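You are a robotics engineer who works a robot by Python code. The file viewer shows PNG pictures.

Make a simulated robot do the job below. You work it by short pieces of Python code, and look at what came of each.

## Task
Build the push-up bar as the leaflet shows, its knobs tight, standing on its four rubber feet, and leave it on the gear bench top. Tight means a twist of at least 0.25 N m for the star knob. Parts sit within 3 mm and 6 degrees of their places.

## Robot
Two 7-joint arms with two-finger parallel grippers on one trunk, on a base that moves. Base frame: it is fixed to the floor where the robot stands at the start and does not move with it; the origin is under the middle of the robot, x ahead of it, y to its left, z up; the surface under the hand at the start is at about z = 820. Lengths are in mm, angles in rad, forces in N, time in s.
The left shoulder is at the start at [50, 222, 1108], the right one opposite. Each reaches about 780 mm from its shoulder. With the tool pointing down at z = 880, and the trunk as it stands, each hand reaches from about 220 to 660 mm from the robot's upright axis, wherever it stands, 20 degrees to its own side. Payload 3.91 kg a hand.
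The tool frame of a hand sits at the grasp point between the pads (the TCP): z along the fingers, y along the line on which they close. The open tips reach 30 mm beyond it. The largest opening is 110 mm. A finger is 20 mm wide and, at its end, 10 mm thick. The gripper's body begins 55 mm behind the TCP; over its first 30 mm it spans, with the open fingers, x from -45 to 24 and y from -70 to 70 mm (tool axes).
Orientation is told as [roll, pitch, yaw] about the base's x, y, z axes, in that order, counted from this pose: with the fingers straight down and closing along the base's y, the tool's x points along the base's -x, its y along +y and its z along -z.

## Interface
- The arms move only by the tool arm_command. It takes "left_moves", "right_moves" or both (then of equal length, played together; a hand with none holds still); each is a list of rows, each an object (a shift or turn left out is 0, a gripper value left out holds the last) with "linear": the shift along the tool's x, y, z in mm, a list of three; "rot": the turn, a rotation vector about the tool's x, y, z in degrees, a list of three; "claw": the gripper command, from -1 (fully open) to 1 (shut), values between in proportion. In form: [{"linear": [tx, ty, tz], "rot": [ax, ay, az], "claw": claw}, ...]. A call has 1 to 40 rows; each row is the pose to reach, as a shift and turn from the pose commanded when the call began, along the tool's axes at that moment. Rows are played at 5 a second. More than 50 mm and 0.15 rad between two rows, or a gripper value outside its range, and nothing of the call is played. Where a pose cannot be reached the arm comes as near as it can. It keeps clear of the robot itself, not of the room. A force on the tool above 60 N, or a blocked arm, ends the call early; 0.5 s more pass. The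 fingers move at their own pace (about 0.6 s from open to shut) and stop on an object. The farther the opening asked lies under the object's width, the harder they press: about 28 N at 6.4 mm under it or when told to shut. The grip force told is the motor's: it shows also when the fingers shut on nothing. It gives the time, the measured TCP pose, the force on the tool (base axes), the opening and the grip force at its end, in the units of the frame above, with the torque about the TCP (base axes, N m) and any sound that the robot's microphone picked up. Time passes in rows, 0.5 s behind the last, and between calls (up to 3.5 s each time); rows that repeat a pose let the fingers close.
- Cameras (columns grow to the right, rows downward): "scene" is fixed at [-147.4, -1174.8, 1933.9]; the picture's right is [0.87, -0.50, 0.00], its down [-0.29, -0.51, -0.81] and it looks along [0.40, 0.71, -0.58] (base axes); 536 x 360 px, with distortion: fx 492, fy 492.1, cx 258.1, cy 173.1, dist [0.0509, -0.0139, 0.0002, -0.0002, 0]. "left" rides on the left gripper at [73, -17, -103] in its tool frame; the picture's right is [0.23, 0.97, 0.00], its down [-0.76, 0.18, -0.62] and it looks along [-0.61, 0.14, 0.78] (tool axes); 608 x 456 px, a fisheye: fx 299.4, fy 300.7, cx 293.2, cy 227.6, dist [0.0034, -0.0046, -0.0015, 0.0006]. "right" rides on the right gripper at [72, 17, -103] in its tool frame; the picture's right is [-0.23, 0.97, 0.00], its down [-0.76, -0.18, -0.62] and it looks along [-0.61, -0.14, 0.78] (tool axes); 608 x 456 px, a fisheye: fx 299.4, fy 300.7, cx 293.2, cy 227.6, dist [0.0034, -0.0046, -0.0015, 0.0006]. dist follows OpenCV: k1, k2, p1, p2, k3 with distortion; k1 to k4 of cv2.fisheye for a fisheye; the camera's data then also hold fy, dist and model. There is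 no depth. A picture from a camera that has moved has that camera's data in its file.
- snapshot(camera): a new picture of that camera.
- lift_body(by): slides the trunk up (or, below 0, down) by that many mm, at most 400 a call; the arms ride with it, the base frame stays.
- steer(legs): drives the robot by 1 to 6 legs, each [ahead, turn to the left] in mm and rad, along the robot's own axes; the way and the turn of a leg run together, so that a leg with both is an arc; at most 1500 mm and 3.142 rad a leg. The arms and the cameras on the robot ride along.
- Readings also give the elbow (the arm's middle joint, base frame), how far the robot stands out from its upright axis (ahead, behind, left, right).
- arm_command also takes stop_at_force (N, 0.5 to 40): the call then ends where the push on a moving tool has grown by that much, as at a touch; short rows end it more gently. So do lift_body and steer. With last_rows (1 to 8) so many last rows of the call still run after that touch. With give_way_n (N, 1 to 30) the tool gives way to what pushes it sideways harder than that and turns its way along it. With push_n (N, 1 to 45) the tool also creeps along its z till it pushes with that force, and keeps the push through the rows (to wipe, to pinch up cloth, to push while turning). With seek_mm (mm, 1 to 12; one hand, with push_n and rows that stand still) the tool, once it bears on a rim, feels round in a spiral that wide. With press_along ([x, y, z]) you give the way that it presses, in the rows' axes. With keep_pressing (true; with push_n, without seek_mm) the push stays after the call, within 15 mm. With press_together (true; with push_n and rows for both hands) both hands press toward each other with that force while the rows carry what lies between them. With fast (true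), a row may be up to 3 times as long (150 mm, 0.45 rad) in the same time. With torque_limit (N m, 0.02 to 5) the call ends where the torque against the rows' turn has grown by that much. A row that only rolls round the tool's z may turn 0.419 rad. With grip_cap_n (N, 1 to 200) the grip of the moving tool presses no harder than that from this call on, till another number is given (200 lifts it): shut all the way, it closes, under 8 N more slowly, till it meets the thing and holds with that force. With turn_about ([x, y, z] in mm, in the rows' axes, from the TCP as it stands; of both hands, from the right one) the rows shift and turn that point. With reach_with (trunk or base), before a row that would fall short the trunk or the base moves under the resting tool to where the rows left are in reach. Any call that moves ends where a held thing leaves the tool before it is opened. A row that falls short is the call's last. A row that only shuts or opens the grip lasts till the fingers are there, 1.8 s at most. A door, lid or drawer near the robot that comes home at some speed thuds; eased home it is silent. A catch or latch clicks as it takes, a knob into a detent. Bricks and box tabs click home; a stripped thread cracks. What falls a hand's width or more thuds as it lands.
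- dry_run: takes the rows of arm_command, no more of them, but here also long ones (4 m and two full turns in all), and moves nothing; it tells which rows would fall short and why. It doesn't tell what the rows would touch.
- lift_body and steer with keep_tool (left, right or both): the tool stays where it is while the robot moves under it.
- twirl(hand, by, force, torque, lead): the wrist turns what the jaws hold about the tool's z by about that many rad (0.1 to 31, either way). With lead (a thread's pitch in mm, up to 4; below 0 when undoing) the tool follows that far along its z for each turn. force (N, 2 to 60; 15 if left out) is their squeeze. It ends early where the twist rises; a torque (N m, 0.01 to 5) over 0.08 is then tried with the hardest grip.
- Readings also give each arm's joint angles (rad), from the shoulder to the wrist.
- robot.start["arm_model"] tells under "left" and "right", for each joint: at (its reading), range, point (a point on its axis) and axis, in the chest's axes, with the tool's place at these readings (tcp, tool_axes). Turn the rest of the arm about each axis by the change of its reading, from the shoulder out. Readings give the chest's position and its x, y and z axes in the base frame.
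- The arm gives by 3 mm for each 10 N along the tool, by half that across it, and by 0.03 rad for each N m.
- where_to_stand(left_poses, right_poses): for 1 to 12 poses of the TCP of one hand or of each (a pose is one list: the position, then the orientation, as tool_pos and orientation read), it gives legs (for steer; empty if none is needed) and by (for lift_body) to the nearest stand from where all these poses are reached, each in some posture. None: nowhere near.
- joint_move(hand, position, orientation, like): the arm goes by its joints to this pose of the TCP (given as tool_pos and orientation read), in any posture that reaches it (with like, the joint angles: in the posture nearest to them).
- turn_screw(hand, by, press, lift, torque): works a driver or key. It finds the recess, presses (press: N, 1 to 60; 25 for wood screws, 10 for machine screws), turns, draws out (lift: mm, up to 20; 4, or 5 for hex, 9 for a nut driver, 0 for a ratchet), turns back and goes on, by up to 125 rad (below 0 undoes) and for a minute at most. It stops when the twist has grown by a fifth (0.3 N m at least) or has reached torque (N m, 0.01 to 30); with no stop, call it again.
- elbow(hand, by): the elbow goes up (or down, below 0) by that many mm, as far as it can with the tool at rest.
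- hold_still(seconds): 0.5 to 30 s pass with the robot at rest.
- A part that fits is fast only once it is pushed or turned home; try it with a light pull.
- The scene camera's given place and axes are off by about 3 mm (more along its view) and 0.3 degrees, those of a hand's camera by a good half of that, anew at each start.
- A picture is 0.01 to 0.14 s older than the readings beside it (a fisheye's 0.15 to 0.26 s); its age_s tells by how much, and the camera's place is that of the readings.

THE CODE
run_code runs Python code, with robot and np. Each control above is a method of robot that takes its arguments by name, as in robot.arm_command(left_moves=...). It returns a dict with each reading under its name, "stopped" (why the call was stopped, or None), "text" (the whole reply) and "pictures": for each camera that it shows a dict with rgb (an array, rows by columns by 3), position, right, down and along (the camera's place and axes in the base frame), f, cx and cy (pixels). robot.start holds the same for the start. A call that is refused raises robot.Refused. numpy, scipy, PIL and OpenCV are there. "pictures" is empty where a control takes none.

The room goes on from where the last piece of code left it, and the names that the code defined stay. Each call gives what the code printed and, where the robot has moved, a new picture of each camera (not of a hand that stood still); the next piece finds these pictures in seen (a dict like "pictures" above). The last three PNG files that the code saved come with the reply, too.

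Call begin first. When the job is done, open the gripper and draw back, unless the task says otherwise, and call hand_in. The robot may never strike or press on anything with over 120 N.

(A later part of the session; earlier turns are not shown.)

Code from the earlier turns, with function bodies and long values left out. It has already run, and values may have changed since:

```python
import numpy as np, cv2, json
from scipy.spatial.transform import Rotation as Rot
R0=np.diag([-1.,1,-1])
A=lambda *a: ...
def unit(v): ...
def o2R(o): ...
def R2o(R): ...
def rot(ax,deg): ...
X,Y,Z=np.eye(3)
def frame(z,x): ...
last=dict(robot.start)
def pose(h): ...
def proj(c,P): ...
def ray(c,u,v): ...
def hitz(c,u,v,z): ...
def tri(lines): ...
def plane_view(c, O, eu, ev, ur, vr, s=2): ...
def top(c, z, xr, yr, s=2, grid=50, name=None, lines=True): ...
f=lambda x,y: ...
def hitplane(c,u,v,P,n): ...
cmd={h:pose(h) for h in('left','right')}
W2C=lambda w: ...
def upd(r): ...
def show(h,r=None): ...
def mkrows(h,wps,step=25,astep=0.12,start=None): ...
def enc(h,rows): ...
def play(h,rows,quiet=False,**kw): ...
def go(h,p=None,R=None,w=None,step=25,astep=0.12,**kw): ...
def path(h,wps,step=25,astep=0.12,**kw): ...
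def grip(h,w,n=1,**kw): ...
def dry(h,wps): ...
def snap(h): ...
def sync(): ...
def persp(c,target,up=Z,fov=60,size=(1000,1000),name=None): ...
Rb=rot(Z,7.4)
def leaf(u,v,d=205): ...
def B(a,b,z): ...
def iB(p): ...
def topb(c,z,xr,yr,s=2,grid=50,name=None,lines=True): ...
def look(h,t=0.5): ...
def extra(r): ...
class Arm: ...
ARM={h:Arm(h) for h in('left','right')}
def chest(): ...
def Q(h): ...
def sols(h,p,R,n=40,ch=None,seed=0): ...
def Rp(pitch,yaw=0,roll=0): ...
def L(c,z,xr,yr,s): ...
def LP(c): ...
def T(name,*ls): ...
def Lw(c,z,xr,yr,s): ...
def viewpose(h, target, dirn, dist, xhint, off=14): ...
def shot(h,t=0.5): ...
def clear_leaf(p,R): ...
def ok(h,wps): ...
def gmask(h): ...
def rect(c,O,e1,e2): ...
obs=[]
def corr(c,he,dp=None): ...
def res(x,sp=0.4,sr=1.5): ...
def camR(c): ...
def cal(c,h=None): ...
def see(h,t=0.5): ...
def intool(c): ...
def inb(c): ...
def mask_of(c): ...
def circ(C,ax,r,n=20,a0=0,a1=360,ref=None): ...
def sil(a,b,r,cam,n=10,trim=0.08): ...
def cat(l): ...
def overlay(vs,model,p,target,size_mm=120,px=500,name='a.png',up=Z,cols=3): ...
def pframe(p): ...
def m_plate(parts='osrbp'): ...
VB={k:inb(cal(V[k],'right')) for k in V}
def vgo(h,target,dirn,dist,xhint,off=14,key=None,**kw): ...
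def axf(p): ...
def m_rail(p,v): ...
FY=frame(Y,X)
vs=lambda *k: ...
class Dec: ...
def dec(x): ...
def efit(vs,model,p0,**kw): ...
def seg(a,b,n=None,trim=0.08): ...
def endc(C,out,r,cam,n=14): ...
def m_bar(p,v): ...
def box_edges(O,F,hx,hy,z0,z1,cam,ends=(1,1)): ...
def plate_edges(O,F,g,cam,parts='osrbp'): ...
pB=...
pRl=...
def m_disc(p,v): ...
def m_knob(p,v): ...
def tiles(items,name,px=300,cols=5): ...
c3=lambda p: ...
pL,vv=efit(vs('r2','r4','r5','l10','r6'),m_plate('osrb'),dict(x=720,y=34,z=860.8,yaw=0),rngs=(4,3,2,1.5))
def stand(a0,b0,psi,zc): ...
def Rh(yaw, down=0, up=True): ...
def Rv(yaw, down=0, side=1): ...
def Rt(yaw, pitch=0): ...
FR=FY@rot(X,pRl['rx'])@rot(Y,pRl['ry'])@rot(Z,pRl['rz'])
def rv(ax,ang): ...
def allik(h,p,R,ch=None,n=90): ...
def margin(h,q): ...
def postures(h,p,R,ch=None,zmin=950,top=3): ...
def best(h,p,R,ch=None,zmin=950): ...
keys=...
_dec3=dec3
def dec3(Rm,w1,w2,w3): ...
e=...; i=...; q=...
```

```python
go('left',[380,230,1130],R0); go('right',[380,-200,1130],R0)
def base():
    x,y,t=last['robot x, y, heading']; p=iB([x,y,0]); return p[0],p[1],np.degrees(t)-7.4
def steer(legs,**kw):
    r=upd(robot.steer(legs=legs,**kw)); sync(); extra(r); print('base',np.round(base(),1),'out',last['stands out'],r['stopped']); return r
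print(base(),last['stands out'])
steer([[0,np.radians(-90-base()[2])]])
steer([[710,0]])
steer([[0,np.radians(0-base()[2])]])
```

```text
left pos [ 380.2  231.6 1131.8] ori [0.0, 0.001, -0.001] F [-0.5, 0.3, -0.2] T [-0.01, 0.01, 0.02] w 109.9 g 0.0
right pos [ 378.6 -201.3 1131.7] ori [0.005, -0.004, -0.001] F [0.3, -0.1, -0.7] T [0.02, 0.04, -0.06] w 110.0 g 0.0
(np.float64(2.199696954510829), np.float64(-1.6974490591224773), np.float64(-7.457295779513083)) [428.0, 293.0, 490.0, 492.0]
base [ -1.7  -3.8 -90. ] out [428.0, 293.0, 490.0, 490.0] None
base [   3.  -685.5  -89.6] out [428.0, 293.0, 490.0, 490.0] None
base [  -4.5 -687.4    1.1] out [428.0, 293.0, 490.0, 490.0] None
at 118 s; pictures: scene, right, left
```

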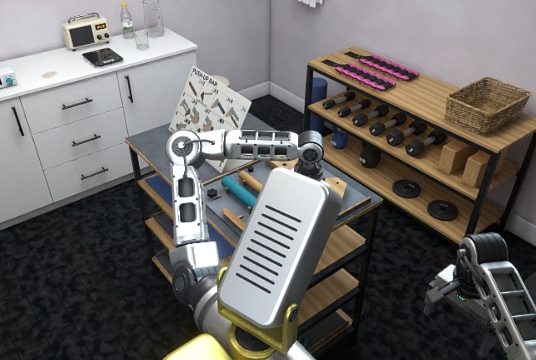

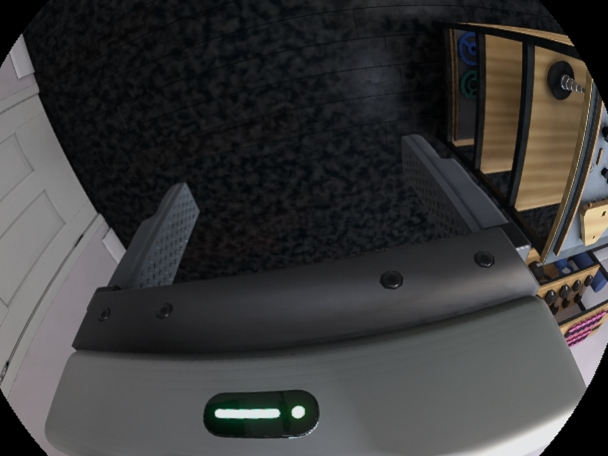

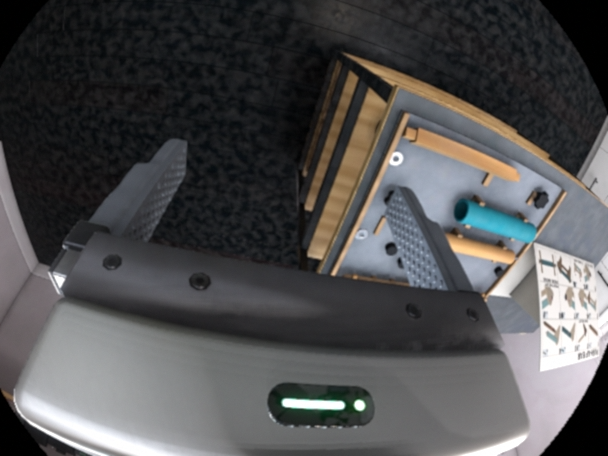

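```python
steer([[590,0]])
steer([[0,np.radians(72-base()[2])]])
cl2=inb(see('left')); cr2=inb(see('right'))
p,vv=efit([cl2,cr2],m_plate('osrb'),dict(x=719.85,y=-171.3,z=860.8,yaw=0),rngs=(6,4,3,2,1.5))
overlay(vv,m_plate(),p,[745,-172,850],330,450,cols=2)
```

```text
base [ 609.4 -674.9    1.5] out [428.0, 293.0, 490.0, 490.0] None
base [ 611.2 -675.1   72.6] out [428.0, 293.0, 490.0, 490.0] None
x=721.27(0.37) y=-172.26(0.37) z=859.60(0.54) yaw=-0.07(0.16) | n [56, 58] med 0.11 dv 0.57
at 126 s; pictures: scene, right, left, a.png
```

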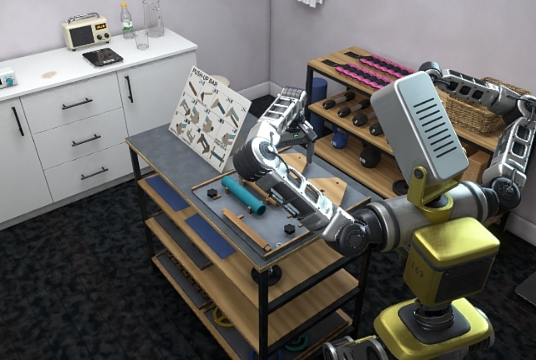

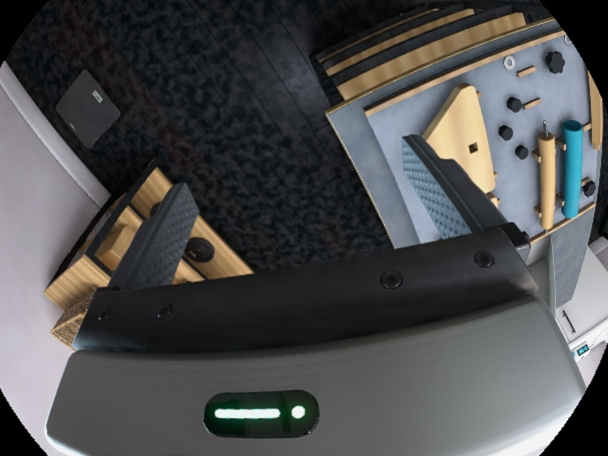

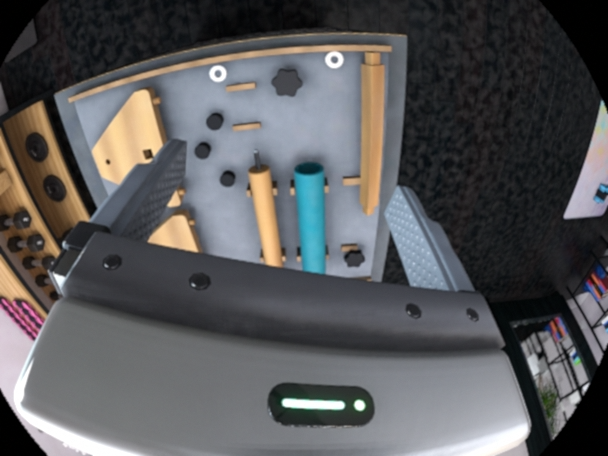

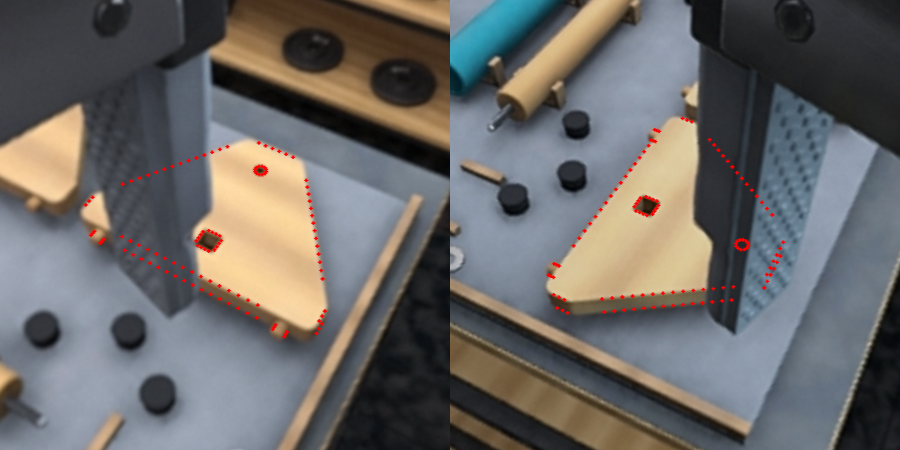

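```python
def Rrob(): return rot(Z,np.degrees(last['robot x, y, heading'][2]))
def Pr(x,y,z): b=last['robot x, y, heading']; return A(b[0],b[1],0)+Rrob()@A(x,y,z)
p,R=viewpose('right',B(620,-360,450),Rb@unit([-0.55,-0.05,-1]),800,Rb@A(-1,0,0))
print(iB(p))
if ok('right',[(p,R)]):
    go('right',p,R); c=inb(see('right'))
    persp(c,[620,-400,450],up=-X,fov=70,size=(900,900),name='a.png')
print(last['stands out'])
```

```text
[ 988.05 -348.18 1026.81]
right pos [1025.3 -219.  1026.8] ori [-0.072, 0.741, 0.082] F [0.1, -0.1, -0.3] T [0.01, -0.02, 0.01] w 110.0 g 0.0
[522.0, 293.0, 490.0, 539.0]
at 130 s; pictures: scene, right, a.png
```

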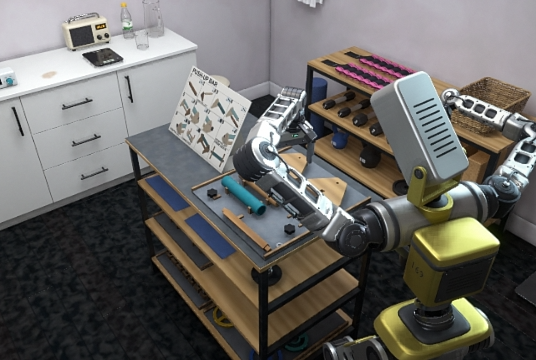

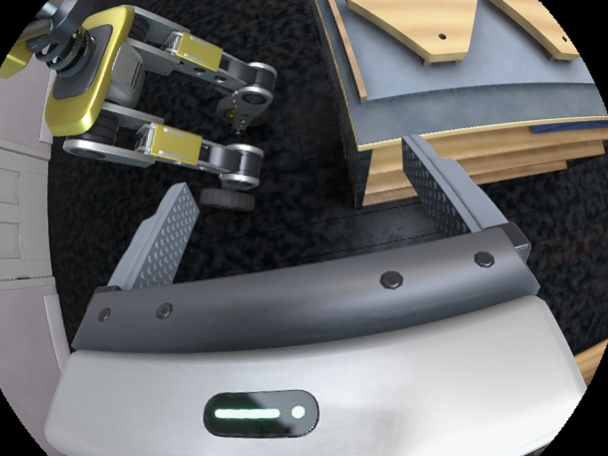

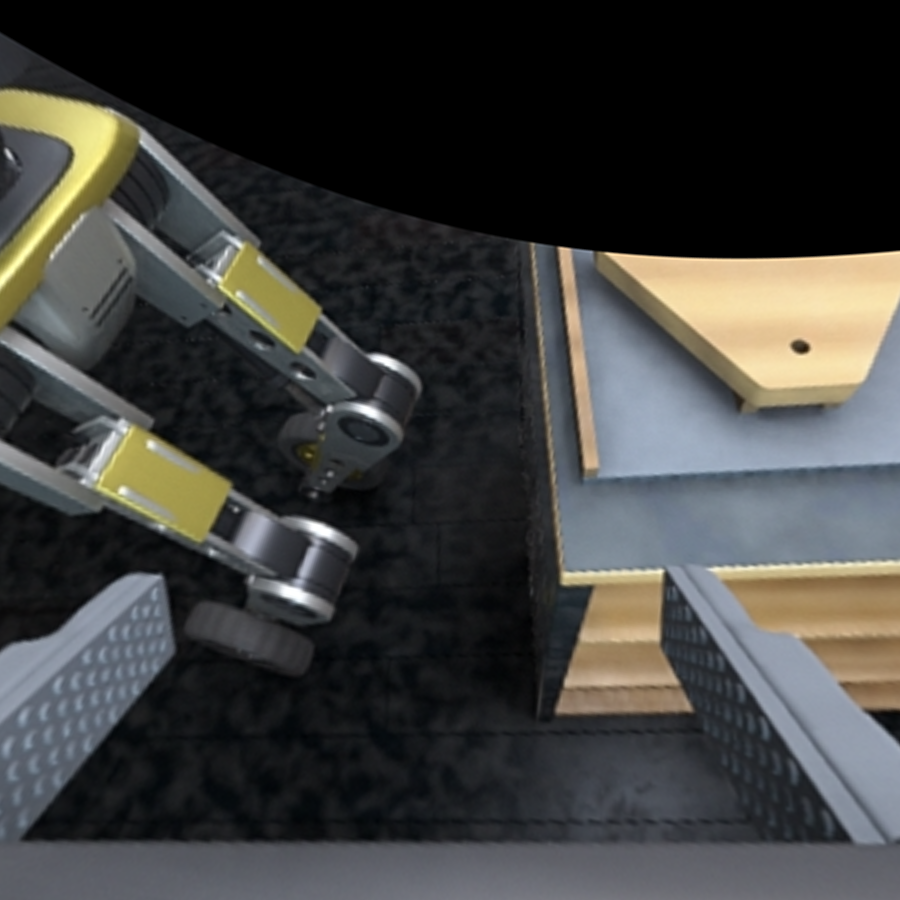

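```python
go('right',Pr(400,-250,1100),Rrob()@R0)
steer([[58,0]])
def gob(h,p=None,R=None,w=None,**kw): return go(h,None if p is None else B(*p),None if R is None else Rb@R,w,**kw)
def pathb(h,wps,**kw): return path(h,[(None if w[0] is None else B(*w[0]),None if len(w)<2 or w[1] is None else Rb@w[1])+tuple(w[2:]) for w in wps],**kw)
def okb(h,wps): return ok(h,[(None if w[0] is None else B(*w[0]),None if len(w)<2 or w[1] is None else Rb@w[1]) for w in wps])
def poseb(h): p,R=pose(h); return Rb.T@p,Rb.T@R
def cmdb(h): p,R=cmd[h]; return Rb.T@p,Rb.T@R
def show(h,r=None):
    r=r or last; p=iB(r[h+'_tool_pos'])
    print(h[0],'pos',p,'F',iB(r[h+'_ft_force']).round(1),'T',iB(r[h+'_torque']),'w',r[h+'_grip_width'],'g',r[h+'_grasp_force'],'elb',iB(r[h+'_elbow']).round(),'q',np.array(r[h+'_joint angles']).round(1))
def jsim(h,q1,n=12):
    c0,C=chest(); q0=Q(h); o=[]
    for t in np.linspace(0,1,n):
        p,R,Ps,_=ARM[h].fk(q0+(q1-q0)*t); p=iB(C@p+c0); R=Rb.T@C@R
        low=min((p+R@A(*v))[2] for v in[(0,65,30),(0,-65,30),(100,0,-103),(-45,70,-55),(-45,-70,-55)])
        o.append(np.r_[p,low,iB(C@Ps[3]+c0)])
    return np.array(o).round()
def jm(h,p,R,like=None,dryonly=False):
    if like is None: like=postures(h,B(*p),Rb@R)[0][1]
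    if dryonly: print(jsim(h,np.array(like),8)); return
    r=upd(robot.joint_move(hand=h,position=B(*p).tolist(),orientation=R2o(Rb@R),like=list(map(float,like)))); extra(r)
    cmd[h]=(B(*p),Rb@R) if not r['stopped'] and np.linalg.norm(pose(h)[0]-B(*p))<6 else pose(h); show(h); return r
print(Q('left'),Q('right'))
print(best('left',(561,-12,960),Rt(90)))
print(okb('left',[((561,-12,980),Rt(90)),((561,-12,850),Rt(90))]))
```

```text
right pos [1011.7 -239.9 1101.2] ori [0.0, 0.002, 1.403] F [-0.4, 0.3, 1.1] T [-0.02, -0.02, 0.03] w 110.0 g 0.0
base [ 627.6 -623.9   72.5] out [451.0, 293.0, 490.0, 517.0] None
[-0.44  2.39  0.81  1.81  2.32 -1.57  0.75] [ 2.11  0.95 -1.65  1.78 -1.18  1.85 -2.27]
[m0.56 q1 1.9 q5 -1.2 q6 1.5 q7 -2.3 ez1178] [m0.56 q1 1.9 q5 1.9 q6 -1.5 q7 0.8 ez1178] [m0.07 q1 2.1 q5 -2.4 q6 -1.2 q7 -0.2 ez1239]
   dry: left hand would fall short: row 2, 3 (row 2: joint 1, 2 at its end (1 is at the shoulder); short by 9.0 mm and 0.017 rad; another posture of the arm reaches the last pose; with reach_with the robot looks for a place from which the rows are in reach)
False
at 134 s; pictures: scene, right, left
```

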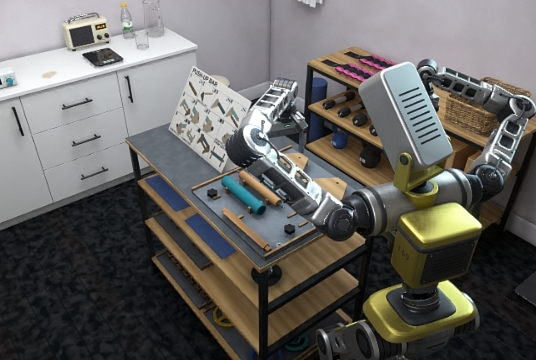

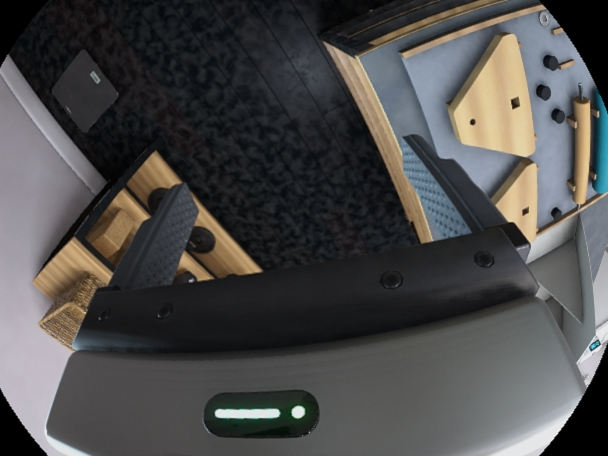

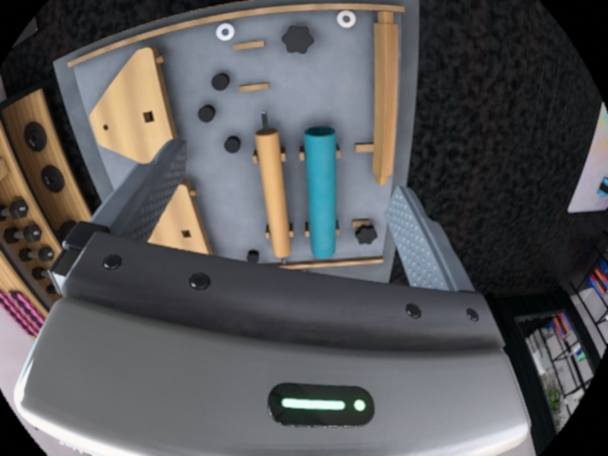

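```python
def pick_post(h,p,R,want,zmin=950):
    # posture with good margin nearest to the wanted joint values (None = any)
    q,e,w=allik(h,B(*p),Rb@R,n=180); m=margin(h,q); c0,C=chest()
    lat=((e-c0)@C[:,1])*(1 if h=='left' else -1); fw=(e-c0)@C[:,0]
    cost=sum((q[:,i]-v)**2 for i,v in enumerate(want) if v is not None)+4*np.maximum(0,0.45-m)+100*(e[:,2]<zmin)+100*~((lat>190)|(fw>230))
    i=cost.argmin(); print('  post',q[i],'m %.2f'%m[i],'elb',iB(e[i]).round()); return q[i]
ql=pick_post('left',(520,-130,1100),Rt(90,10),[1.8,None,None,None,1.9,-1.5,0.8]); jm('left',None,None,ql,True)
qr=pick_post('right',(950,-230,1100),Rt(110,10),[1.8,None,None,None,1.9,-1.5,0.8]); jm('right',None,None,qr,True)
```

```text
post [ 2.45  0.86 -2.11  1.81  1.97 -1.54  1.11] m 0.46 elb [ 269. -304. 1262.]
[[ 521. -185. 1131. 1100.  279. -341. 1308.]
 [ 408. -168. 1150. 1112.  207. -408. 1282.]
 [ 342. -169. 1124. 1074.  160. -441. 1217.]
 [ 346. -161. 1079. 1021.  145. -428. 1149.]
 [ 404. -147. 1053.  992.  159. -380. 1109.]
 [ 477. -142. 1052.  995.  193. -323. 1120.]
 [ 524. -141. 1067. 1019.  233. -290. 1178.]
 [ 520. -130. 1100. 1071.  269. -304. 1262.]]
  post [ 2.19  0.76 -1.83  1.63  1.99 -1.54  0.19] m 0.46 elb [1093. -513. 1237.]
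[[ 990. -311. 1100. 1070. 1123. -551. 1204.]
 [ 875. -278. 1138. 1079. 1119. -545. 1209.]
 [ 811. -239. 1229. 1173. 1116. -539. 1214.]
 [ 825. -178. 1311. 1255. 1111. -534. 1218.]
 [ 889. -114. 1323. 1231. 1107. -528. 1223.]
 [ 951.  -88. 1255. 1186. 1103. -523. 1228.]
 [ 969. -129. 1157. 1102. 1098. -518. 1232.]
 [ 950. -230. 1100. 1070. 1093. -513. 1237.]]
at 134 s; pictures: none, as the robot has not moved
```

```python
jm('left',(520,-130,1100),Rt(90,10),ql)
jm('right',(950,-230,1100),Rt(110,10),qr)
def sb(h): return inb(see(h))
gob('left',(561,-60,1000),Rt(90,0)); c1=sb('left')
gob('left',(561,-12,940),Rt(90,0)); c2=sb('left')
pB,vv=efit([c1,c2,VB['r2'],VB['r8'],VB['l2']],m_bar,pB,free=['x','y','z','rx','ry','hl','r','st','rs'],rngs=(3,2,1.5))
overlay(vv[:2],m_bar,pB,[561,-60,850],220,600,cols=2)
```

```text
l pos [ 520.34 -130.4  1100.6 ] F [-0.3  0.  -0.2] T [0.   0.   0.02] w 109.9 g 0.0 elb [ 266. -299. 1251.] q [ 2.4  0.9 -2.   1.8  1.9 -1.6  1.1]
r pos [ 950.01 -229.87 1100.3 ] F [-0.4 -0.5 -0.1] T [ 0.04 -0.02  0.03] w 110.0 g 0.0 elb [1096. -514. 1235.] q [ 2.2  0.8 -1.8  1.6  2.  -1.6  0.2]
l pos [ 559.81  -57.08 1002.8 ] F [ 0.2 -0.2  0.4] T [ 0.02 -0.    0.03] w 109.9 g 0.1 elb [ 339. -238. 1216.] q [ 2.1  0.7 -2.1  1.4  2.  -1.5  0.9]
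l pos [558.6  -10.53 941.7 ] F [ 1.  -0.7  0.6] T [ 0.01  0.02 -0.01] w 109.9 g 0.0 elb [ 368. -220. 1181.] q [ 1.9  0.6 -2.1  1.2  2.  -1.4  0.8]
x=561.27(0.24) y=-13.08(0.26) z=850.29(0.39) rx=-0.09(0.08) ry=-0.07(0.03) hl=109.12(0.19) r=15.63(0.04) st=28.30(0.15) rs=3.45(0.06) | n [93, 45, 70, 38, 50] med 0.22 dv 1.38
at 149 s; pictures: scene, right, left, a.png
```

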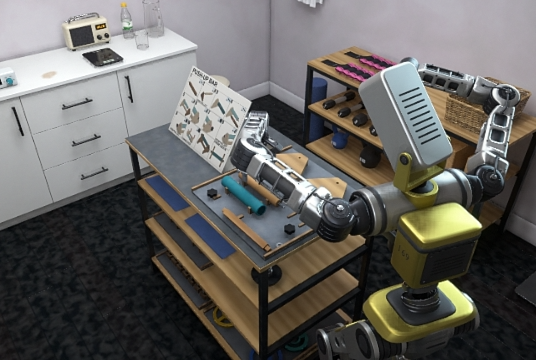

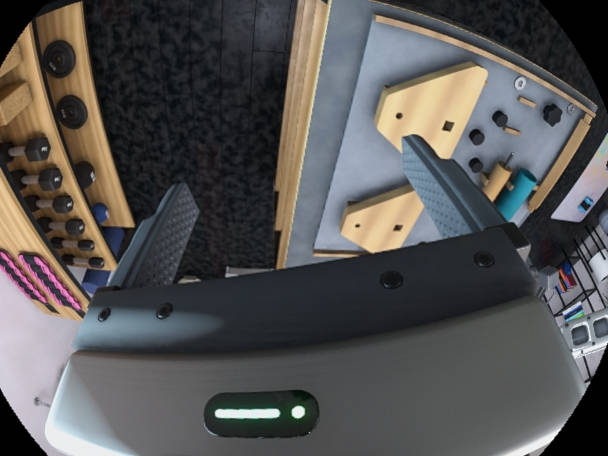

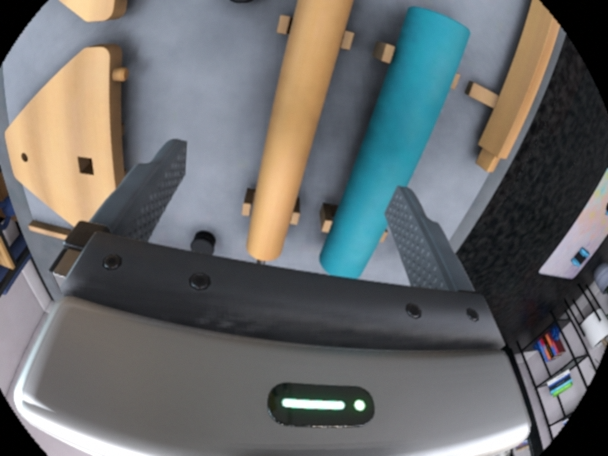

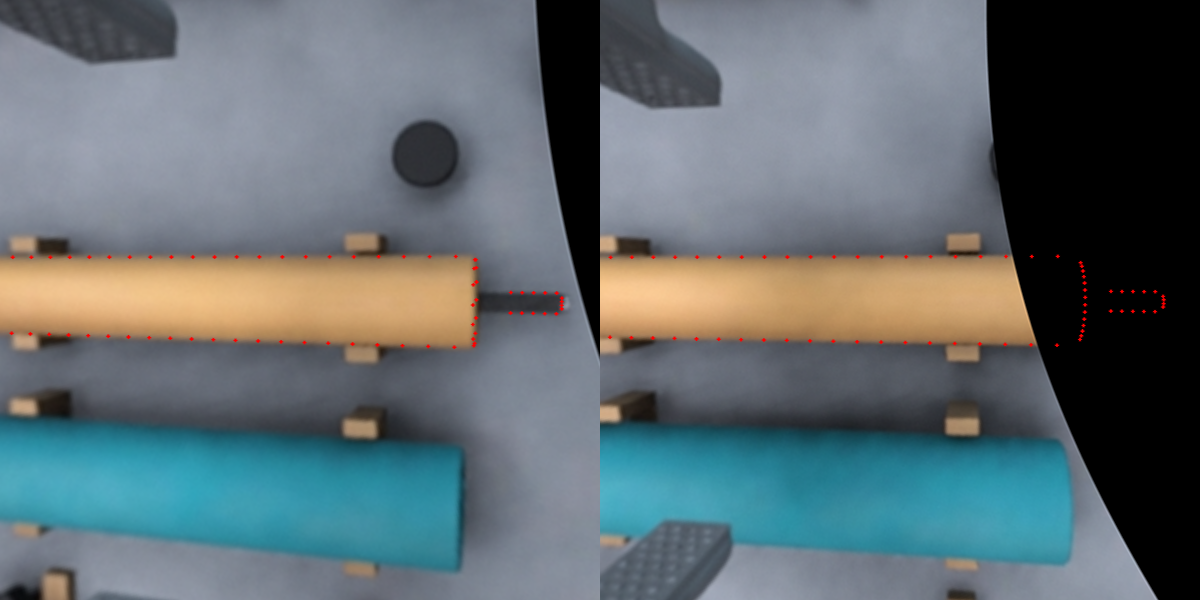

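```python
def m_two(p,v):
    q=dict(pB); q.update(x=pB['x']+p['dx'],y=pB['y']+p['dy'],z=pB['z']+p['dz'],st=0)
    r_=dict(pL); r_.update(x=pL['x']+p['dx'],y=pL['y']+p['dy'],z=pL['z']+p['dz'])
    return m_bar(q,v)+m_plate('osr')(r_,v)
p0_,R0_=cmdb('left'); pp=dict(dx=0,dy=0,dz=0); ref=None
for d in [(0,0,0),(.5,0,0),(1,0,0),(1.5,0,0),(2.5,0,0),(2,0,0),(1.5,0,0),(0,0,0),(0,1,0),(0,2,0),(0,1,0),(0,0,0),(0,0,-2),(0,0,-4)]:
    gob('left',p0_+A(*d),R0_,quiet=True); c=sb('left'); g=dict(c2); g['rgb']=c['rgb']
    pp,_=efit([g],m_two,pp,rngs=(3,2,1.5),shift=0,verbose=False); v=-A(pp['dx'],pp['dy'],pp['dz'])
    if ref is None: ref=v; rf=poseb('left')[0]; rc=c['T'][0]
    print(d,'seen',v-ref,'read',poseb('left')[0]-rf,'fused',c['T'][0]-rc)
```

```text
(0, 0, 0) seen [0. 0. 0.] read [0. 0. 0.] fused [0. 0. 0.]
(0.5, 0, 0) seen [ 0.79 -0.67 -1.06] read [ 1.99 -0.96 -0.9 ] fused [ 0.5  -0.37 -0.71]
(1, 0, 0) seen [ 0.82 -0.61 -1.01] read [ 1.99 -0.96 -0.8 ] fused [ 0.5  -0.36 -0.6 ]
(1.5, 0, 0) seen [ 2.28 -0.44 -1.04] read [ 2.51  0.68 -2.8 ] fused [ 1.71 -0.29 -0.83]
(2.5, 0, 0) seen [ 3.73 -0.3  -1.1 ] read [ 3.77 -0.49 -0.8 ] fused [ 3.19 -0.75 -0.18]
(2, 0, 0) seen [ 3.66 -0.23 -1.04] read [ 3.67 -0.48 -0.8 ] fused [ 3.09 -0.73 -0.18]
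(1.5, 0, 0) seen [ 3.64 -0.22 -1.03] read [ 3.67 -0.48 -0.8 ] fused [ 3.1  -0.67 -0.18]
(0, 0, 0) seen [ 1.51 -1.19 -2.04] read [ 2.02 -0.77 -2.7 ] fused [ 1.69 -0.4  -2.1 ]
(0, 1, 0) seen [ 1.46  0.21 -2.03] read [ 2.52  0.78 -2.4 ] fused [ 1.95  0.72 -2.21]
(0, 2, 0) seen [ 2.14  0.87 -2.13] read [ 3.32  0.68 -2.1 ] fused [ 1.83  0.8  -2.08]
(0, 1, 0) seen [ 1.44  0.23 -2.05] read [ 2.89 -0.27 -2.7 ] fused [ 1.78 -0.82 -2.02]
(0, 0, 0) seen [ 1.64 -1.24 -1.98] read [ 1.22 -0.66 -1.2 ] fused [ 0.97 -2.11 -1.44]
(0, 0, -2) seen [ 1.56 -1.16 -3.07] read [ 2.42 -1.52 -4.  ] fused [ 1.47 -1.09 -3.54]
(0, 0, -4) seen [ 1.73 -0.78 -6.01] read [ 2.35 -1.31 -5.9 ] fused [ 1.3  -0.51 -5.75]
at 162 s; pictures: scene, left
```

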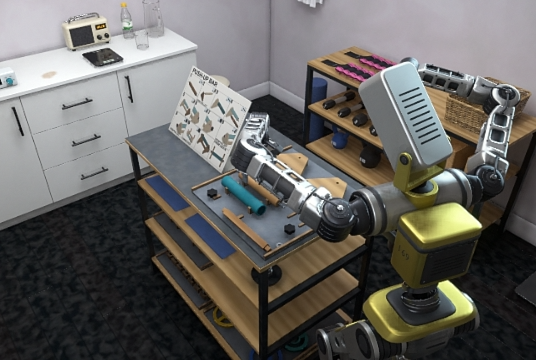

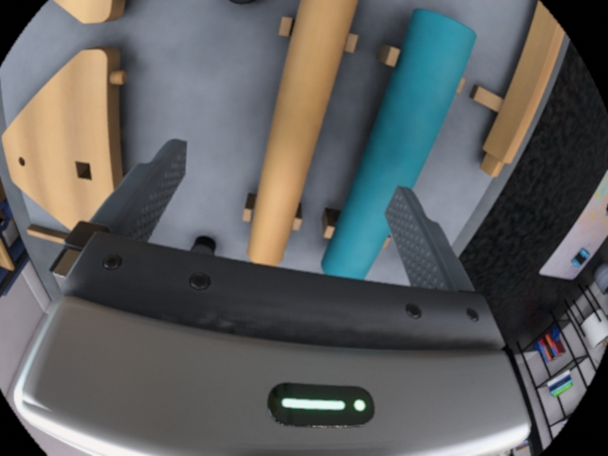

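```python
def settle(h,p,R=None,tol=0.9,atol=0.005,n=4,cam=True):
    # closed loop on the fused pose (bench frame)
    p=np.array(p,float)
    for i in range(n+1):
        if cam: c=sb(h); pm,Rm=c['T']
        else: upd(robot.hold_still(seconds=0.5)); pm,Rm=poseb(h); c=None
        e=p-pm; er=Rot.from_matrix(R@Rm.T).as_rotvec() if R is not None else np.zeros(3)
        if (np.linalg.norm(e)<tol and np.linalg.norm(er)<atol) or i==n: break
        pc,Rc=cmdb(h); gob(h,pc+0.7*e,Rot.from_rotvec(0.6*er).as_matrix()@Rc,quiet=True)
    print('  settle',h,i,'err',e,'mrad',(er*1000).round(1)); return c
gob('left',(561.3,-12.3,900),Rt(90),w=56)
settle('left',(561.3,-12.3,900),Rt(90))
def rel(h,d=(0,0,0),w=None,**kw):
    p,R=cmdb(h); return gob(h,p+A(*d),R,w,**kw)
rel('left',(0,0,-37),step=10,stop_at_force=6)
c=sb('left'); print(c['T'][0])
grip('left',0,2)
```

```text
l pos [562.48 -12.45 901.3 ] F [-0.2  0.3 -0.2] T [-0.01  0.02  0.  ] w 56.2 g 0.0 elb [ 368. -212. 1160.] q [ 1.8  0.6 -2.1  1.2  1.9 -1.3  0.8]
  settle left 0 err [-0.29  0.36 -0.47] mrad [-1.4 -0.8  0.8]
l pos [562.46 -12.65 862.8 ] F [ 0.5 -0.9  0.3] T [-0.01 -0.02  0.01] w 56.2 g 0.1 elb [ 372. -211. 1144.] q [ 1.7  0.5 -2.1  1.2  1.9 -1.2  0.8]
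[562.57 -12.65 862.39]
l pos [562.19 -11.6  862.  ] F [ 0.9 -0.2 -0.1] T [-0.01 -0.04 -0.01] w 30.9 g 28.0 elb [ 372. -211. 1144.] q [ 1.7  0.6 -2.1  1.2  1.9 -1.2  0.8]
at 166 s; pictures: scene, left
```

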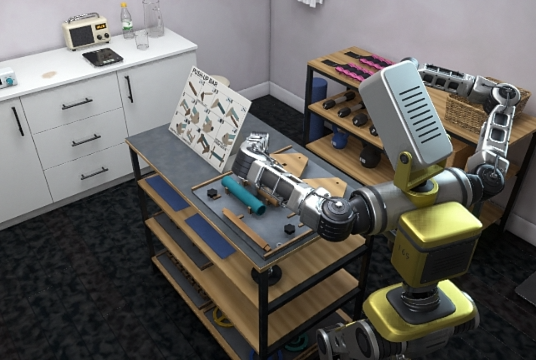

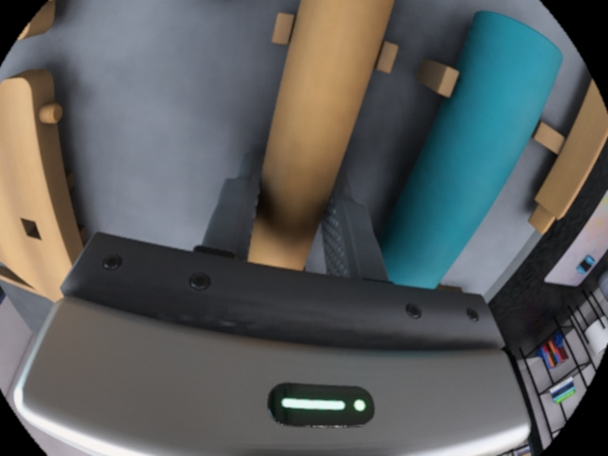

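```python
rel('left',(0,0,30),step=10); gob('left',(561,-40,1050),Rt(90))
for yw in(-25,10,30,45): print(yw,best('left',(786,-176,975),Rh(yw,0,False)))
print(okb('left',[((620,-130,1070),rot(Z,-30)@Rt(90,50)),((780,-177,1050),Rh(30,0,False)),((786,-177,970),Rh(30,0,False))]))
```

```text
l pos [560.28 -13.07 892.2 ] F [ 0.3  0.1 -1.4] T [ 0.    0.   -0.01] w 30.9 g 27.9 elb [ 368. -217. 1157.] q [ 1.8  0.6 -2.1  1.2  1.9 -1.3  0.8]
l pos [ 561.59  -38.75 1052.1 ] F [ 0.2 -0.3 -1.4] T [ 0.01 -0.   -0.03] w 30.9 g 27.7 elb [ 357. -242. 1226.] q [ 2.1  0.6 -2.   1.2  2.  -1.6  0.9]
-25 [m1.00 q1 1.2 q5 -0.1 q6 0.9 q7 1.4 ez1022] [m0.38 q1 0.9 q5 2.5 q6 -1.0 q7 -1.4 ez955] [m0.36 q1 1.7 q5 -2.5 q6 -1.0 q7 -2.3 ez1126]
10 [m0.57 q1 1.1 q5 2.1 q6 0.1 q7 -0.9 ez1009] [m0.57 q1 1.0 q5 -0.2 q6 -0.1 q7 1.3 ez980] [m0.30 q1 0.9 q5 -2.6 q6 0.1 q7 -2.7 ez966]
30 [m0.42 q1 1.5 q5 -0.6 q6 -0.9 q7 2.1 ez1083] [m0.35 q1 1.7 q5 2.5 q6 1.0 q7 -0.9 ez1127]
45 [m0.40 q1 1.5 q5 -0.4 q6 -1.3 q7 1.9 ez1081] [m0.21 q1 1.0 q5 2.7 q6 1.1 q7 -1.7 ez958]
True
at 169 s; pictures: scene, left
```

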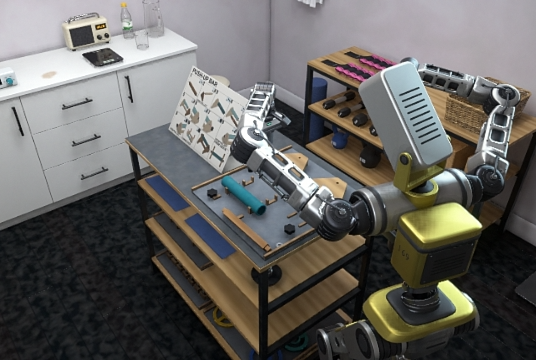

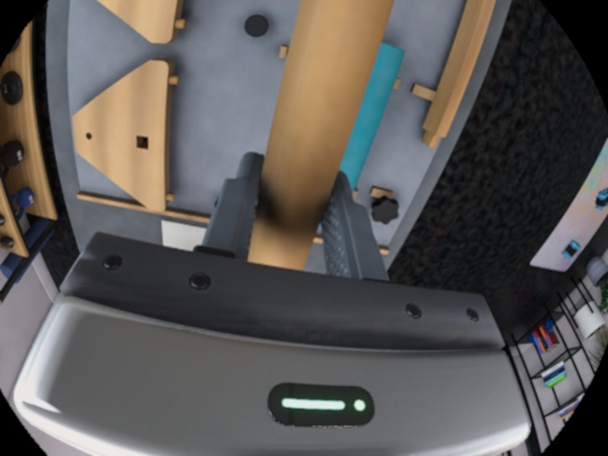

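```python
Ri=Rh(-20,0,False); HR=A(796.5,-171.6,860.3)
pi_=HR+A(0,0,190)-Ri[:,2]*12
ql=pick_post('left',pi_,Ri,[1.5,None,None,None,-0.1,0.9,1.4]); jm('left',None,None,ql,True)
def vpose(h,target,az,el,dist,roll=0,off=14):
    # camera looks along bench azimuth az, el degrees down; roll 0 = camera under the gripper
    d=rot(Z,az)@A(np.cos(np.radians(el)),0,-np.sin(np.radians(el))); xh=rot(d,roll)@(rot(Z,az)@A(-np.sin(np.radians(el)),0,-np.cos(np.radians(el))))
    return viewpose(h,target,d,dist,xh,off)
def lowest(p,R,w=110): return min((p+R@A(*v))[2] for v in[(10,w/2+10,30),(-10,w/2+10,30),(10,-w/2-10,30),(-10,-w/2-10,30),(100,0,-103),(-45,70,-55),(-45,-70,-55),(24,70,-55),(24,-70,-55)])
for az in(100,130,160,190,220):
    for roll in(0,):
        p,R=vpose('right',HR+A(0,0,15),az,25,200,roll,5); print(az,roll,p.round(),round(lowest(p,R)),best('right',p,R,zmin=900))
```

```text
post [ 1.44  0.67 -1.57  1.58 -0.01  0.7   1.45] m 0.94 elb [ 344. -219. 1075.]
[[ 562.  -39. 1052. 1022.  355. -240. 1228.]
 [ 593.   21. 1030.  996.  355. -231. 1207.]
 [ 636.   63. 1032.  995.  355. -224. 1185.]
 [ 687.   75. 1049. 1014.  354. -219. 1163.]
 [ 738.   52. 1069. 1005.  352. -216. 1141.]
 [ 778.   -5. 1082.  991.  350. -215. 1119.]
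 [ 795.  -84. 1077.  974.  347. -216. 1097.]
 [ 785. -167. 1050.  950.  344. -219. 1075.]]
100 0 [ 823. -224.  971.] 936 [m0.13 q1 1.3 q5 -2.7 q6 1.2 q7 -1.9 ez1052] [m0.13 q1 0.7 q5 0.4 q6 -1.3 q7 0.8 ez935] [m0.13 q1 2.2 q5 0.3 q6 -0.9 q7 2.0 ez1241]
130 0 [ 846. -204.  971.] 936 [m0.41 q1 1.1 q5 1.3 q6 -0.7 q7 0.1 ez1027] [m0.33 q1 2.0 q5 -2.0 q6 0.1 q7 -2.6 ez1176] [m0.20 q1 -1.0 q5 2.4 q6 0.1 q7 -0.7 ez1221]
160 0 [ 855. -175.  971.] 936 [m0.92 q1 1.5 q5 -0.7 q6 0.9 q7 2.0 ez1085] [m0.86 q1 1.1 q5 2.0 q6 -1.1 q7 -0.9 ez1006] [m0.05 q1 -1.1 q5 0.3 q6 0.7 q7 1.3 ez1210]
190 0 [ 849. -145.  971.] 936 [m0.52 q1 1.7 q5 -0.2 q6 1.5 q7 1.4 ez1126] [m0.41 q1 1.4 q5 2.4 q6 -1.6 q7 -1.6 ez1067] [m0.06 q1 1.1 q5 -1.5 q6 1.9 q7 1.7 ez991]
220 0 [ 829. -123.  971.] 936 NONE
at 169 s; pictures: none, as the robot has not moved
```

```python
gob('right',(1020,-330,1100),Rt(110,10),w=0)
gob('left',(640,-200,1080),Rt(30,20))
def jpts(h,q1,pts,n=8):
    c0,C=chest(); q0=Q(h)
    for t in np.linspace(0,1,n):
        p,R,Ps,_=ARM[h].fk(q0+(q1-q0)*t); p=iB(C@p+c0); R=Rb.T@C@R
        print('  ',p.round(),*[(p+R@A(*v)).round() for v in pts],'elb',iB(C@Ps[3]+c0).round())
ql=pick_post('left',pi_,Ri,[1.5,None,None,None,-0.1,0.9,1.4]); jpts('left',ql,[(140,0,12),(-140,0,12)])
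```

```text
r pos [1018.33 -328.8  1098.4 ] F [ 0.3 -0.6  1. ] T [0.   0.02 0.02] w 0.0 g 18.9 elb [1136. -614. 1199.] q [ 2.3  1.1 -1.8  1.9  2.  -1.7  0.1]
l pos [ 639.9  -198.97 1080.7 ] F [-0.1  0.8 -1.7] T [ 0.01  0.02 -0.02] w 30.9 g 28.2 elb [ 297. -271. 1241.] q [ 2.2  0.8 -1.8  2.   1.9 -1.3  0.5]
  post [ 1.44  0.67 -1.57  1.58 -0.01  0.7   1.45] m 0.94 elb [ 344. -219. 1075.]
   [ 640. -200. 1080.] [ 530. -263. 1021.] [ 758. -132. 1117.] elb [ 298. -271. 1242.]
   [ 692. -143. 1092.] [ 610. -203.  994.] [ 786.  -75. 1171.] elb [ 306. -257. 1223.]
   [ 733. -101. 1113.] [ 684. -148.  990.] [ 799.  -45. 1223.] elb [ 315. -244. 1202.]
   [ 763.  -81. 1133.] [ 745. -110.  997.] [ 802.  -41. 1263.] elb [ 322. -234. 1179.]
   [ 784.  -81. 1143.] [ 790.  -96. 1004.] [ 801.  -58. 1281.] elb [ 329. -226. 1155.]
   [ 795. -100. 1135.] [ 815. -107.  996.] [ 799.  -90. 1275.] elb [ 335. -221. 1129.]
   [ 797. -131. 1104.] [ 819. -136.  965.] [ 798. -129. 1244.] elb [ 340. -219. 1103.]
   [ 785. -168. 1050.] [ 797. -172.  910.] [ 797. -172. 1190.] elb [ 344. -219. 1075.]
at 173 s; pictures: scene, right, left
```

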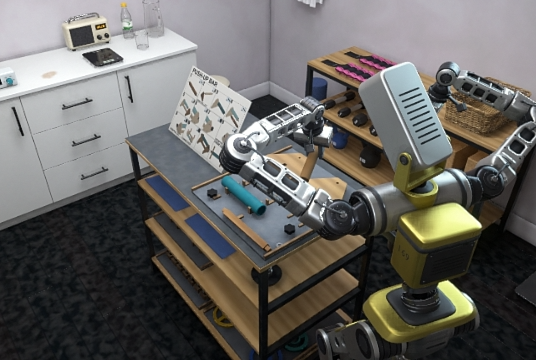

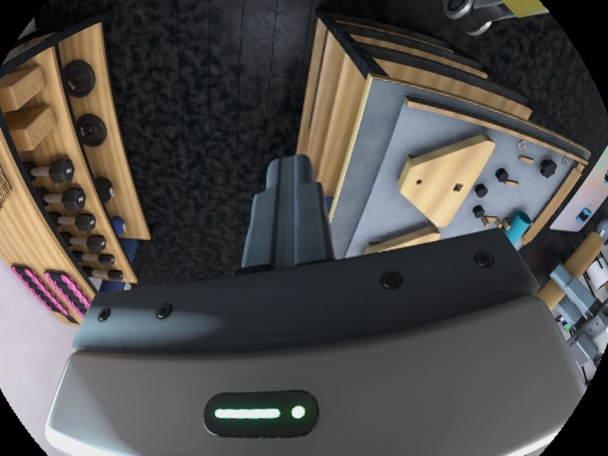

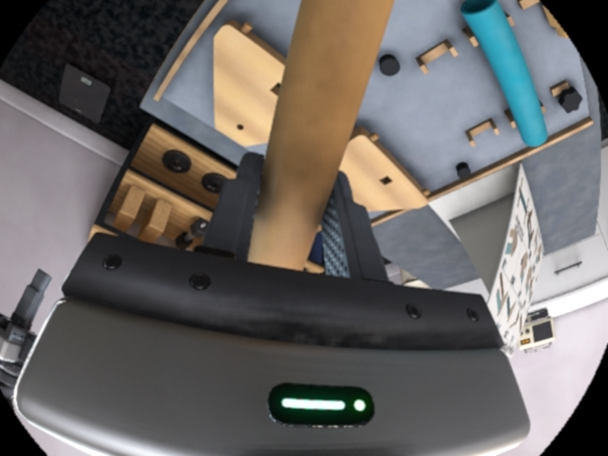

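```python
jm('left',pi_,Ri,ql)
rel('left',(0,0,-32),step=10)
def obs(h,target,az,el,dist,roll=0,off=10,check=True):
    p,R=vpose(h,np.array(target,float),az,el,dist,roll,off)
    if check and not okb(h,[(p,R)]): return None
    gob(h,p,R,quiet=True); return sb(h)
for az in(125,190):
    p,R=vpose('right',HR+A(0,0,25),az,20,235,0,10); print(az,p.round(),round(lowest(p,R,0)),best('right',p,R,zmin=900))
p,R=vpose('right',HR+A(0,0,25),160,20,300,0,10); print(okb('right',[(p,R)]))
qr=pick_post('right',p,R,[1.5,None,None,None,2.0,-1.1,-0.9]); jpts('right',qr,[(0,0,30),(100,0,-103)])
```

```text
code39:2: UserWarning: Gimbal lock detected. Setting third angle to zero since it is not possible to uniquely determine all angles.
  jm('left',pi_,Ri,ql)
Traceback (most recent call last):
  File "code39", line 2, in <module>
    jm('left',pi_,Ri,ql)
    ~~^^^^^^^^^^^^^^^^^^
  File "code31", line 22, in jm
    r=upd(robot.joint_move(hand=h,position=B(*p).tolist(),orientation=R2o(Rb@R),like=list(map(float,like)))); extra(r)
          ~~~~~~~~~~~~~~~~^^^^^^^^^^^^^^^^^^^^^^^^^^^^^^^^^^^^^^^^^^^^^^^^^^^^^^^^^^^^^^^^^^^^^^^^^^^^^^^^^
Refused: it found no way there; nothing moved
at 173 s; pictures: scene
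```

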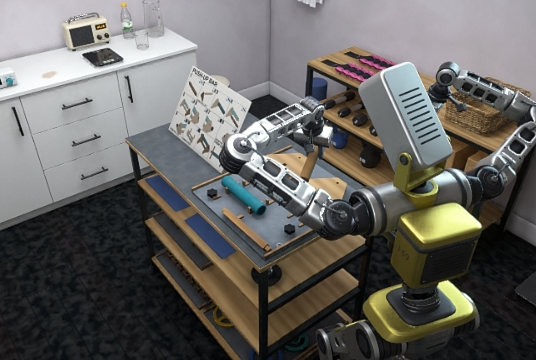

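```python
import warnings; warnings.filterwarnings('ignore')
print(np.abs(o2R(R2o(Rb@Ri))-Rb@Ri).max(),R2o(Rb@Ri))
def jwps(h,q1,n=8):
    c0,C=chest(); q0=Q(h); o=[]
    for t in np.linspace(0,1,n+1)[1:]:
        p,R,Ps,_=ARM[h].fk(q0+(q1-q0)*t); o.append((iB(C@p+c0),Rb.T@C@R))
    return o
w=jwps('left',ql); w[-1]=(pi_,Ri)
print(okb('left',w)); print(okb('left',[(pi_,Ri)]))
print(robot.where_to_stand(left_poses=[list(B(*pi_))+R2o(Rb@Ri)])['text'])
```

```text
3.0531133177191805e-16 [-0.21991148575128516, -1.5707963267948966, 0.0]
True
True
legs: []
by: 0.0
at 173 s; pictures: scene
```

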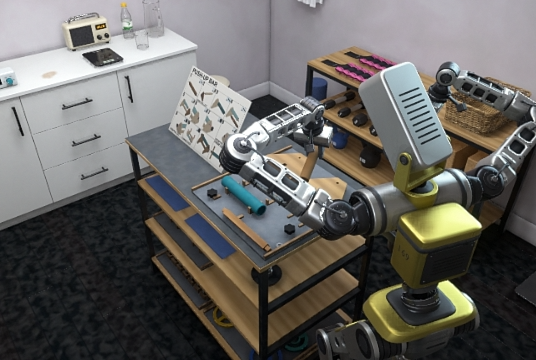

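```python
w[-1]=(pi_+A(0,0,25),Ri)
pathb('left',w,astep=0.1)
for az in(125,190):
    p,R=vpose('right',HR+A(0,0,25),az,20,235,0,10); print(az,p.round(),round(lowest(p,R,0)),best('right',p,R,zmin=900))
p,R=vpose('right',HR+A(0,0,25),160,20,300,0,10); print(p,okb('right',[(p,R)]))
qr=pick_post('right',p,R,[1.5,None,None,None,2.0,-1.1,-0.9]); jpts('right',qr,[(0,0,30),(100,0,-103)])
```

```text
l pos [ 785.05 -166.09 1076.2 ] F [-0.8  1.2 -1.8] T [0.03 0.03 0.02] w 30.9 g 27.9 elb [ 358. -220. 1164.] q [ 1.8  0.6 -2.1  1.6  0.6  0.8  1.1]
125 [ 865. -240.  977.] 941 [m0.25 q1 -0.8 q5 -0.4 q6 -0.2 q7 2.2 ez1236] [m0.25 q1 2.1 q5 -2.3 q6 0.2 q7 -2.3 ez1173] [m0.25 q1 0.9 q5 1.2 q6 -0.7 q7 0.2 ez1034]
190 [ 888. -138.  977.] 941 [m0.38 q1 1.7 q5 -0.1 q6 1.6 q7 1.2 ez1133] [m0.30 q1 1.5 q5 2.5 q6 -1.7 q7 -1.7 ez1085] [m0.06 q1 1.2 q5 -1.4 q6 1.9 q7 1.6 ez1026]
[ 949.57 -209.22  998.76] True
  post [ 1.2   1.   -1.09  1.54  2.29 -1.22 -1.16] m 0.57 elb [1133. -550. 1054.]
   [1019. -328. 1101.] [1017. -323. 1071.] [1058. -437. 1185.] elb [1137. -611. 1197.]
   [1002. -308. 1087.] [ 996. -303. 1057.] [1069. -409. 1163.] elb [1139. -595. 1184.]
   [ 986. -289. 1073.] [ 976. -285. 1045.] [1077. -380. 1136.] elb [1141. -580. 1168.]
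   [ 971. -272. 1059.] [ 957. -267. 1033.] [1081. -351. 1105.] elb [1141. -568. 1149.]
   [ 959. -255. 1045.] [ 942. -249. 1021.] [1082. -324. 1071.] elb [1141. -558. 1127.]
   [ 951. -239. 1031.] [ 931. -233. 1010.] [1081. -298. 1036.] elb [1139. -552. 1104.]
   [ 948. -223. 1016.] [ 925. -216.  998.] [1080. -276. 1000.] elb [1137. -549. 1079.]
   [ 950. -209.  999.] [ 925. -200.  984.] [1080. -257.  964.] elb [1133. -550. 1054.]
at 178 s; pictures: scene, left
```

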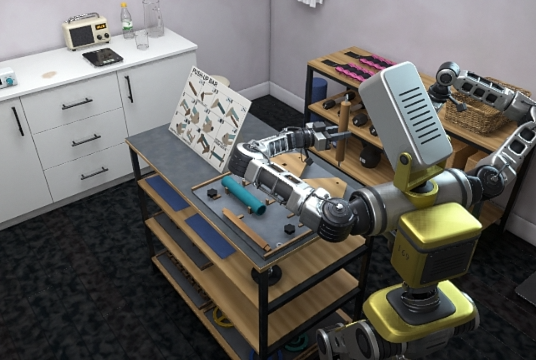

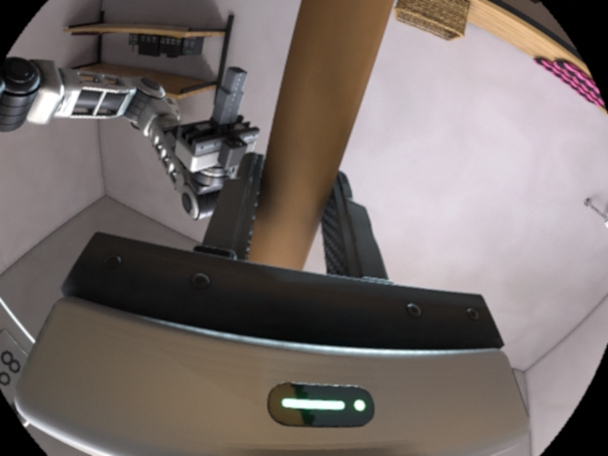

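```python
gob('right',p,R)
gob('left',pi_+A(0,0,-35),Ri,step=15)
tg=HR+A(0,0,25)
o1=obs('right',tg,180,20,240); o2=obs('right',tg,125,20,240)
ZF=frame(Z,X)
def m_join(p,v):
    pl=dict(x=p['px'],y=p['py'],z=p['pz'],yaw=p['pyaw'])
    return m_plate('osrb')(pl,v)+m_vbar(p,v)
def m_vbar(p,v):
    # x,y,z = centre of the lower shoulder
    O,F=axf(p); ax=F[:,2]; c=v['position']
    E=sil(O+ax*3,O+ax*95,p['r'],c,14,0.03)+sil(O+ax*135,O+ax*215,p['r'],c,8,0.03)+[endc(O,-ax,p['r']-0.7,c)]
    if p.get('st'): E+=sil(O-ax*9,O-ax*(p['st']-2),p['rs'],c,7,0.05)+[circ(O-ax*p['st'],ax,p['rs']-1.3,3,-40,40,ref=c-O)]
    return E
pl_,Rl_=poseb('left'); sh=pl_+Rl_@A(110,0,12); print(sh)
pj=dict(F=ZF,x=sh[0],y=sh[1],z=sh[2],rx=0,ry=0,r=15.8,st=30,rs=3.6,px=720.2,py=-171.6,pz=860.3,pyaw=0)
pj,vv=efit([o1,o2],m_join,pj,free=['x','y','z','rx','ry','r','st','rs','px','py','pz','pyaw'],rngs=(4,3,2,1.5))
overlay(vv,m_join,pj,HR+A(0,0,30),130,650)
```

```text
r pos [ 950.7  -209.79  999.1 ] F [-0.  -0.8 -0.2] T [-0.02  0.02 -0.01] w 0.0 g 19.2 elb [1137. -551. 1108.] q [ 1.6  1.  -1.6  1.5  2.6 -1.1 -1.3]
l pos [ 786.4  -168.89 1013.8 ] F [ 0.4  0.1 -2. ] T [-0.01  0.03  0.05] w 30.9 g 27.6 elb [ 366. -213. 1134.] q [ 1.7  0.6 -2.1  1.5  0.6  0.8  1. ]
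Traceback (most recent call last):
  File "code42", line 5, in <module>
    o1=obs('right',tg,180,20,240); o2=obs('right',tg,125,20,240)
TypeError: 'list' object is not callable
at 183 s; pictures: scene, right, left
```

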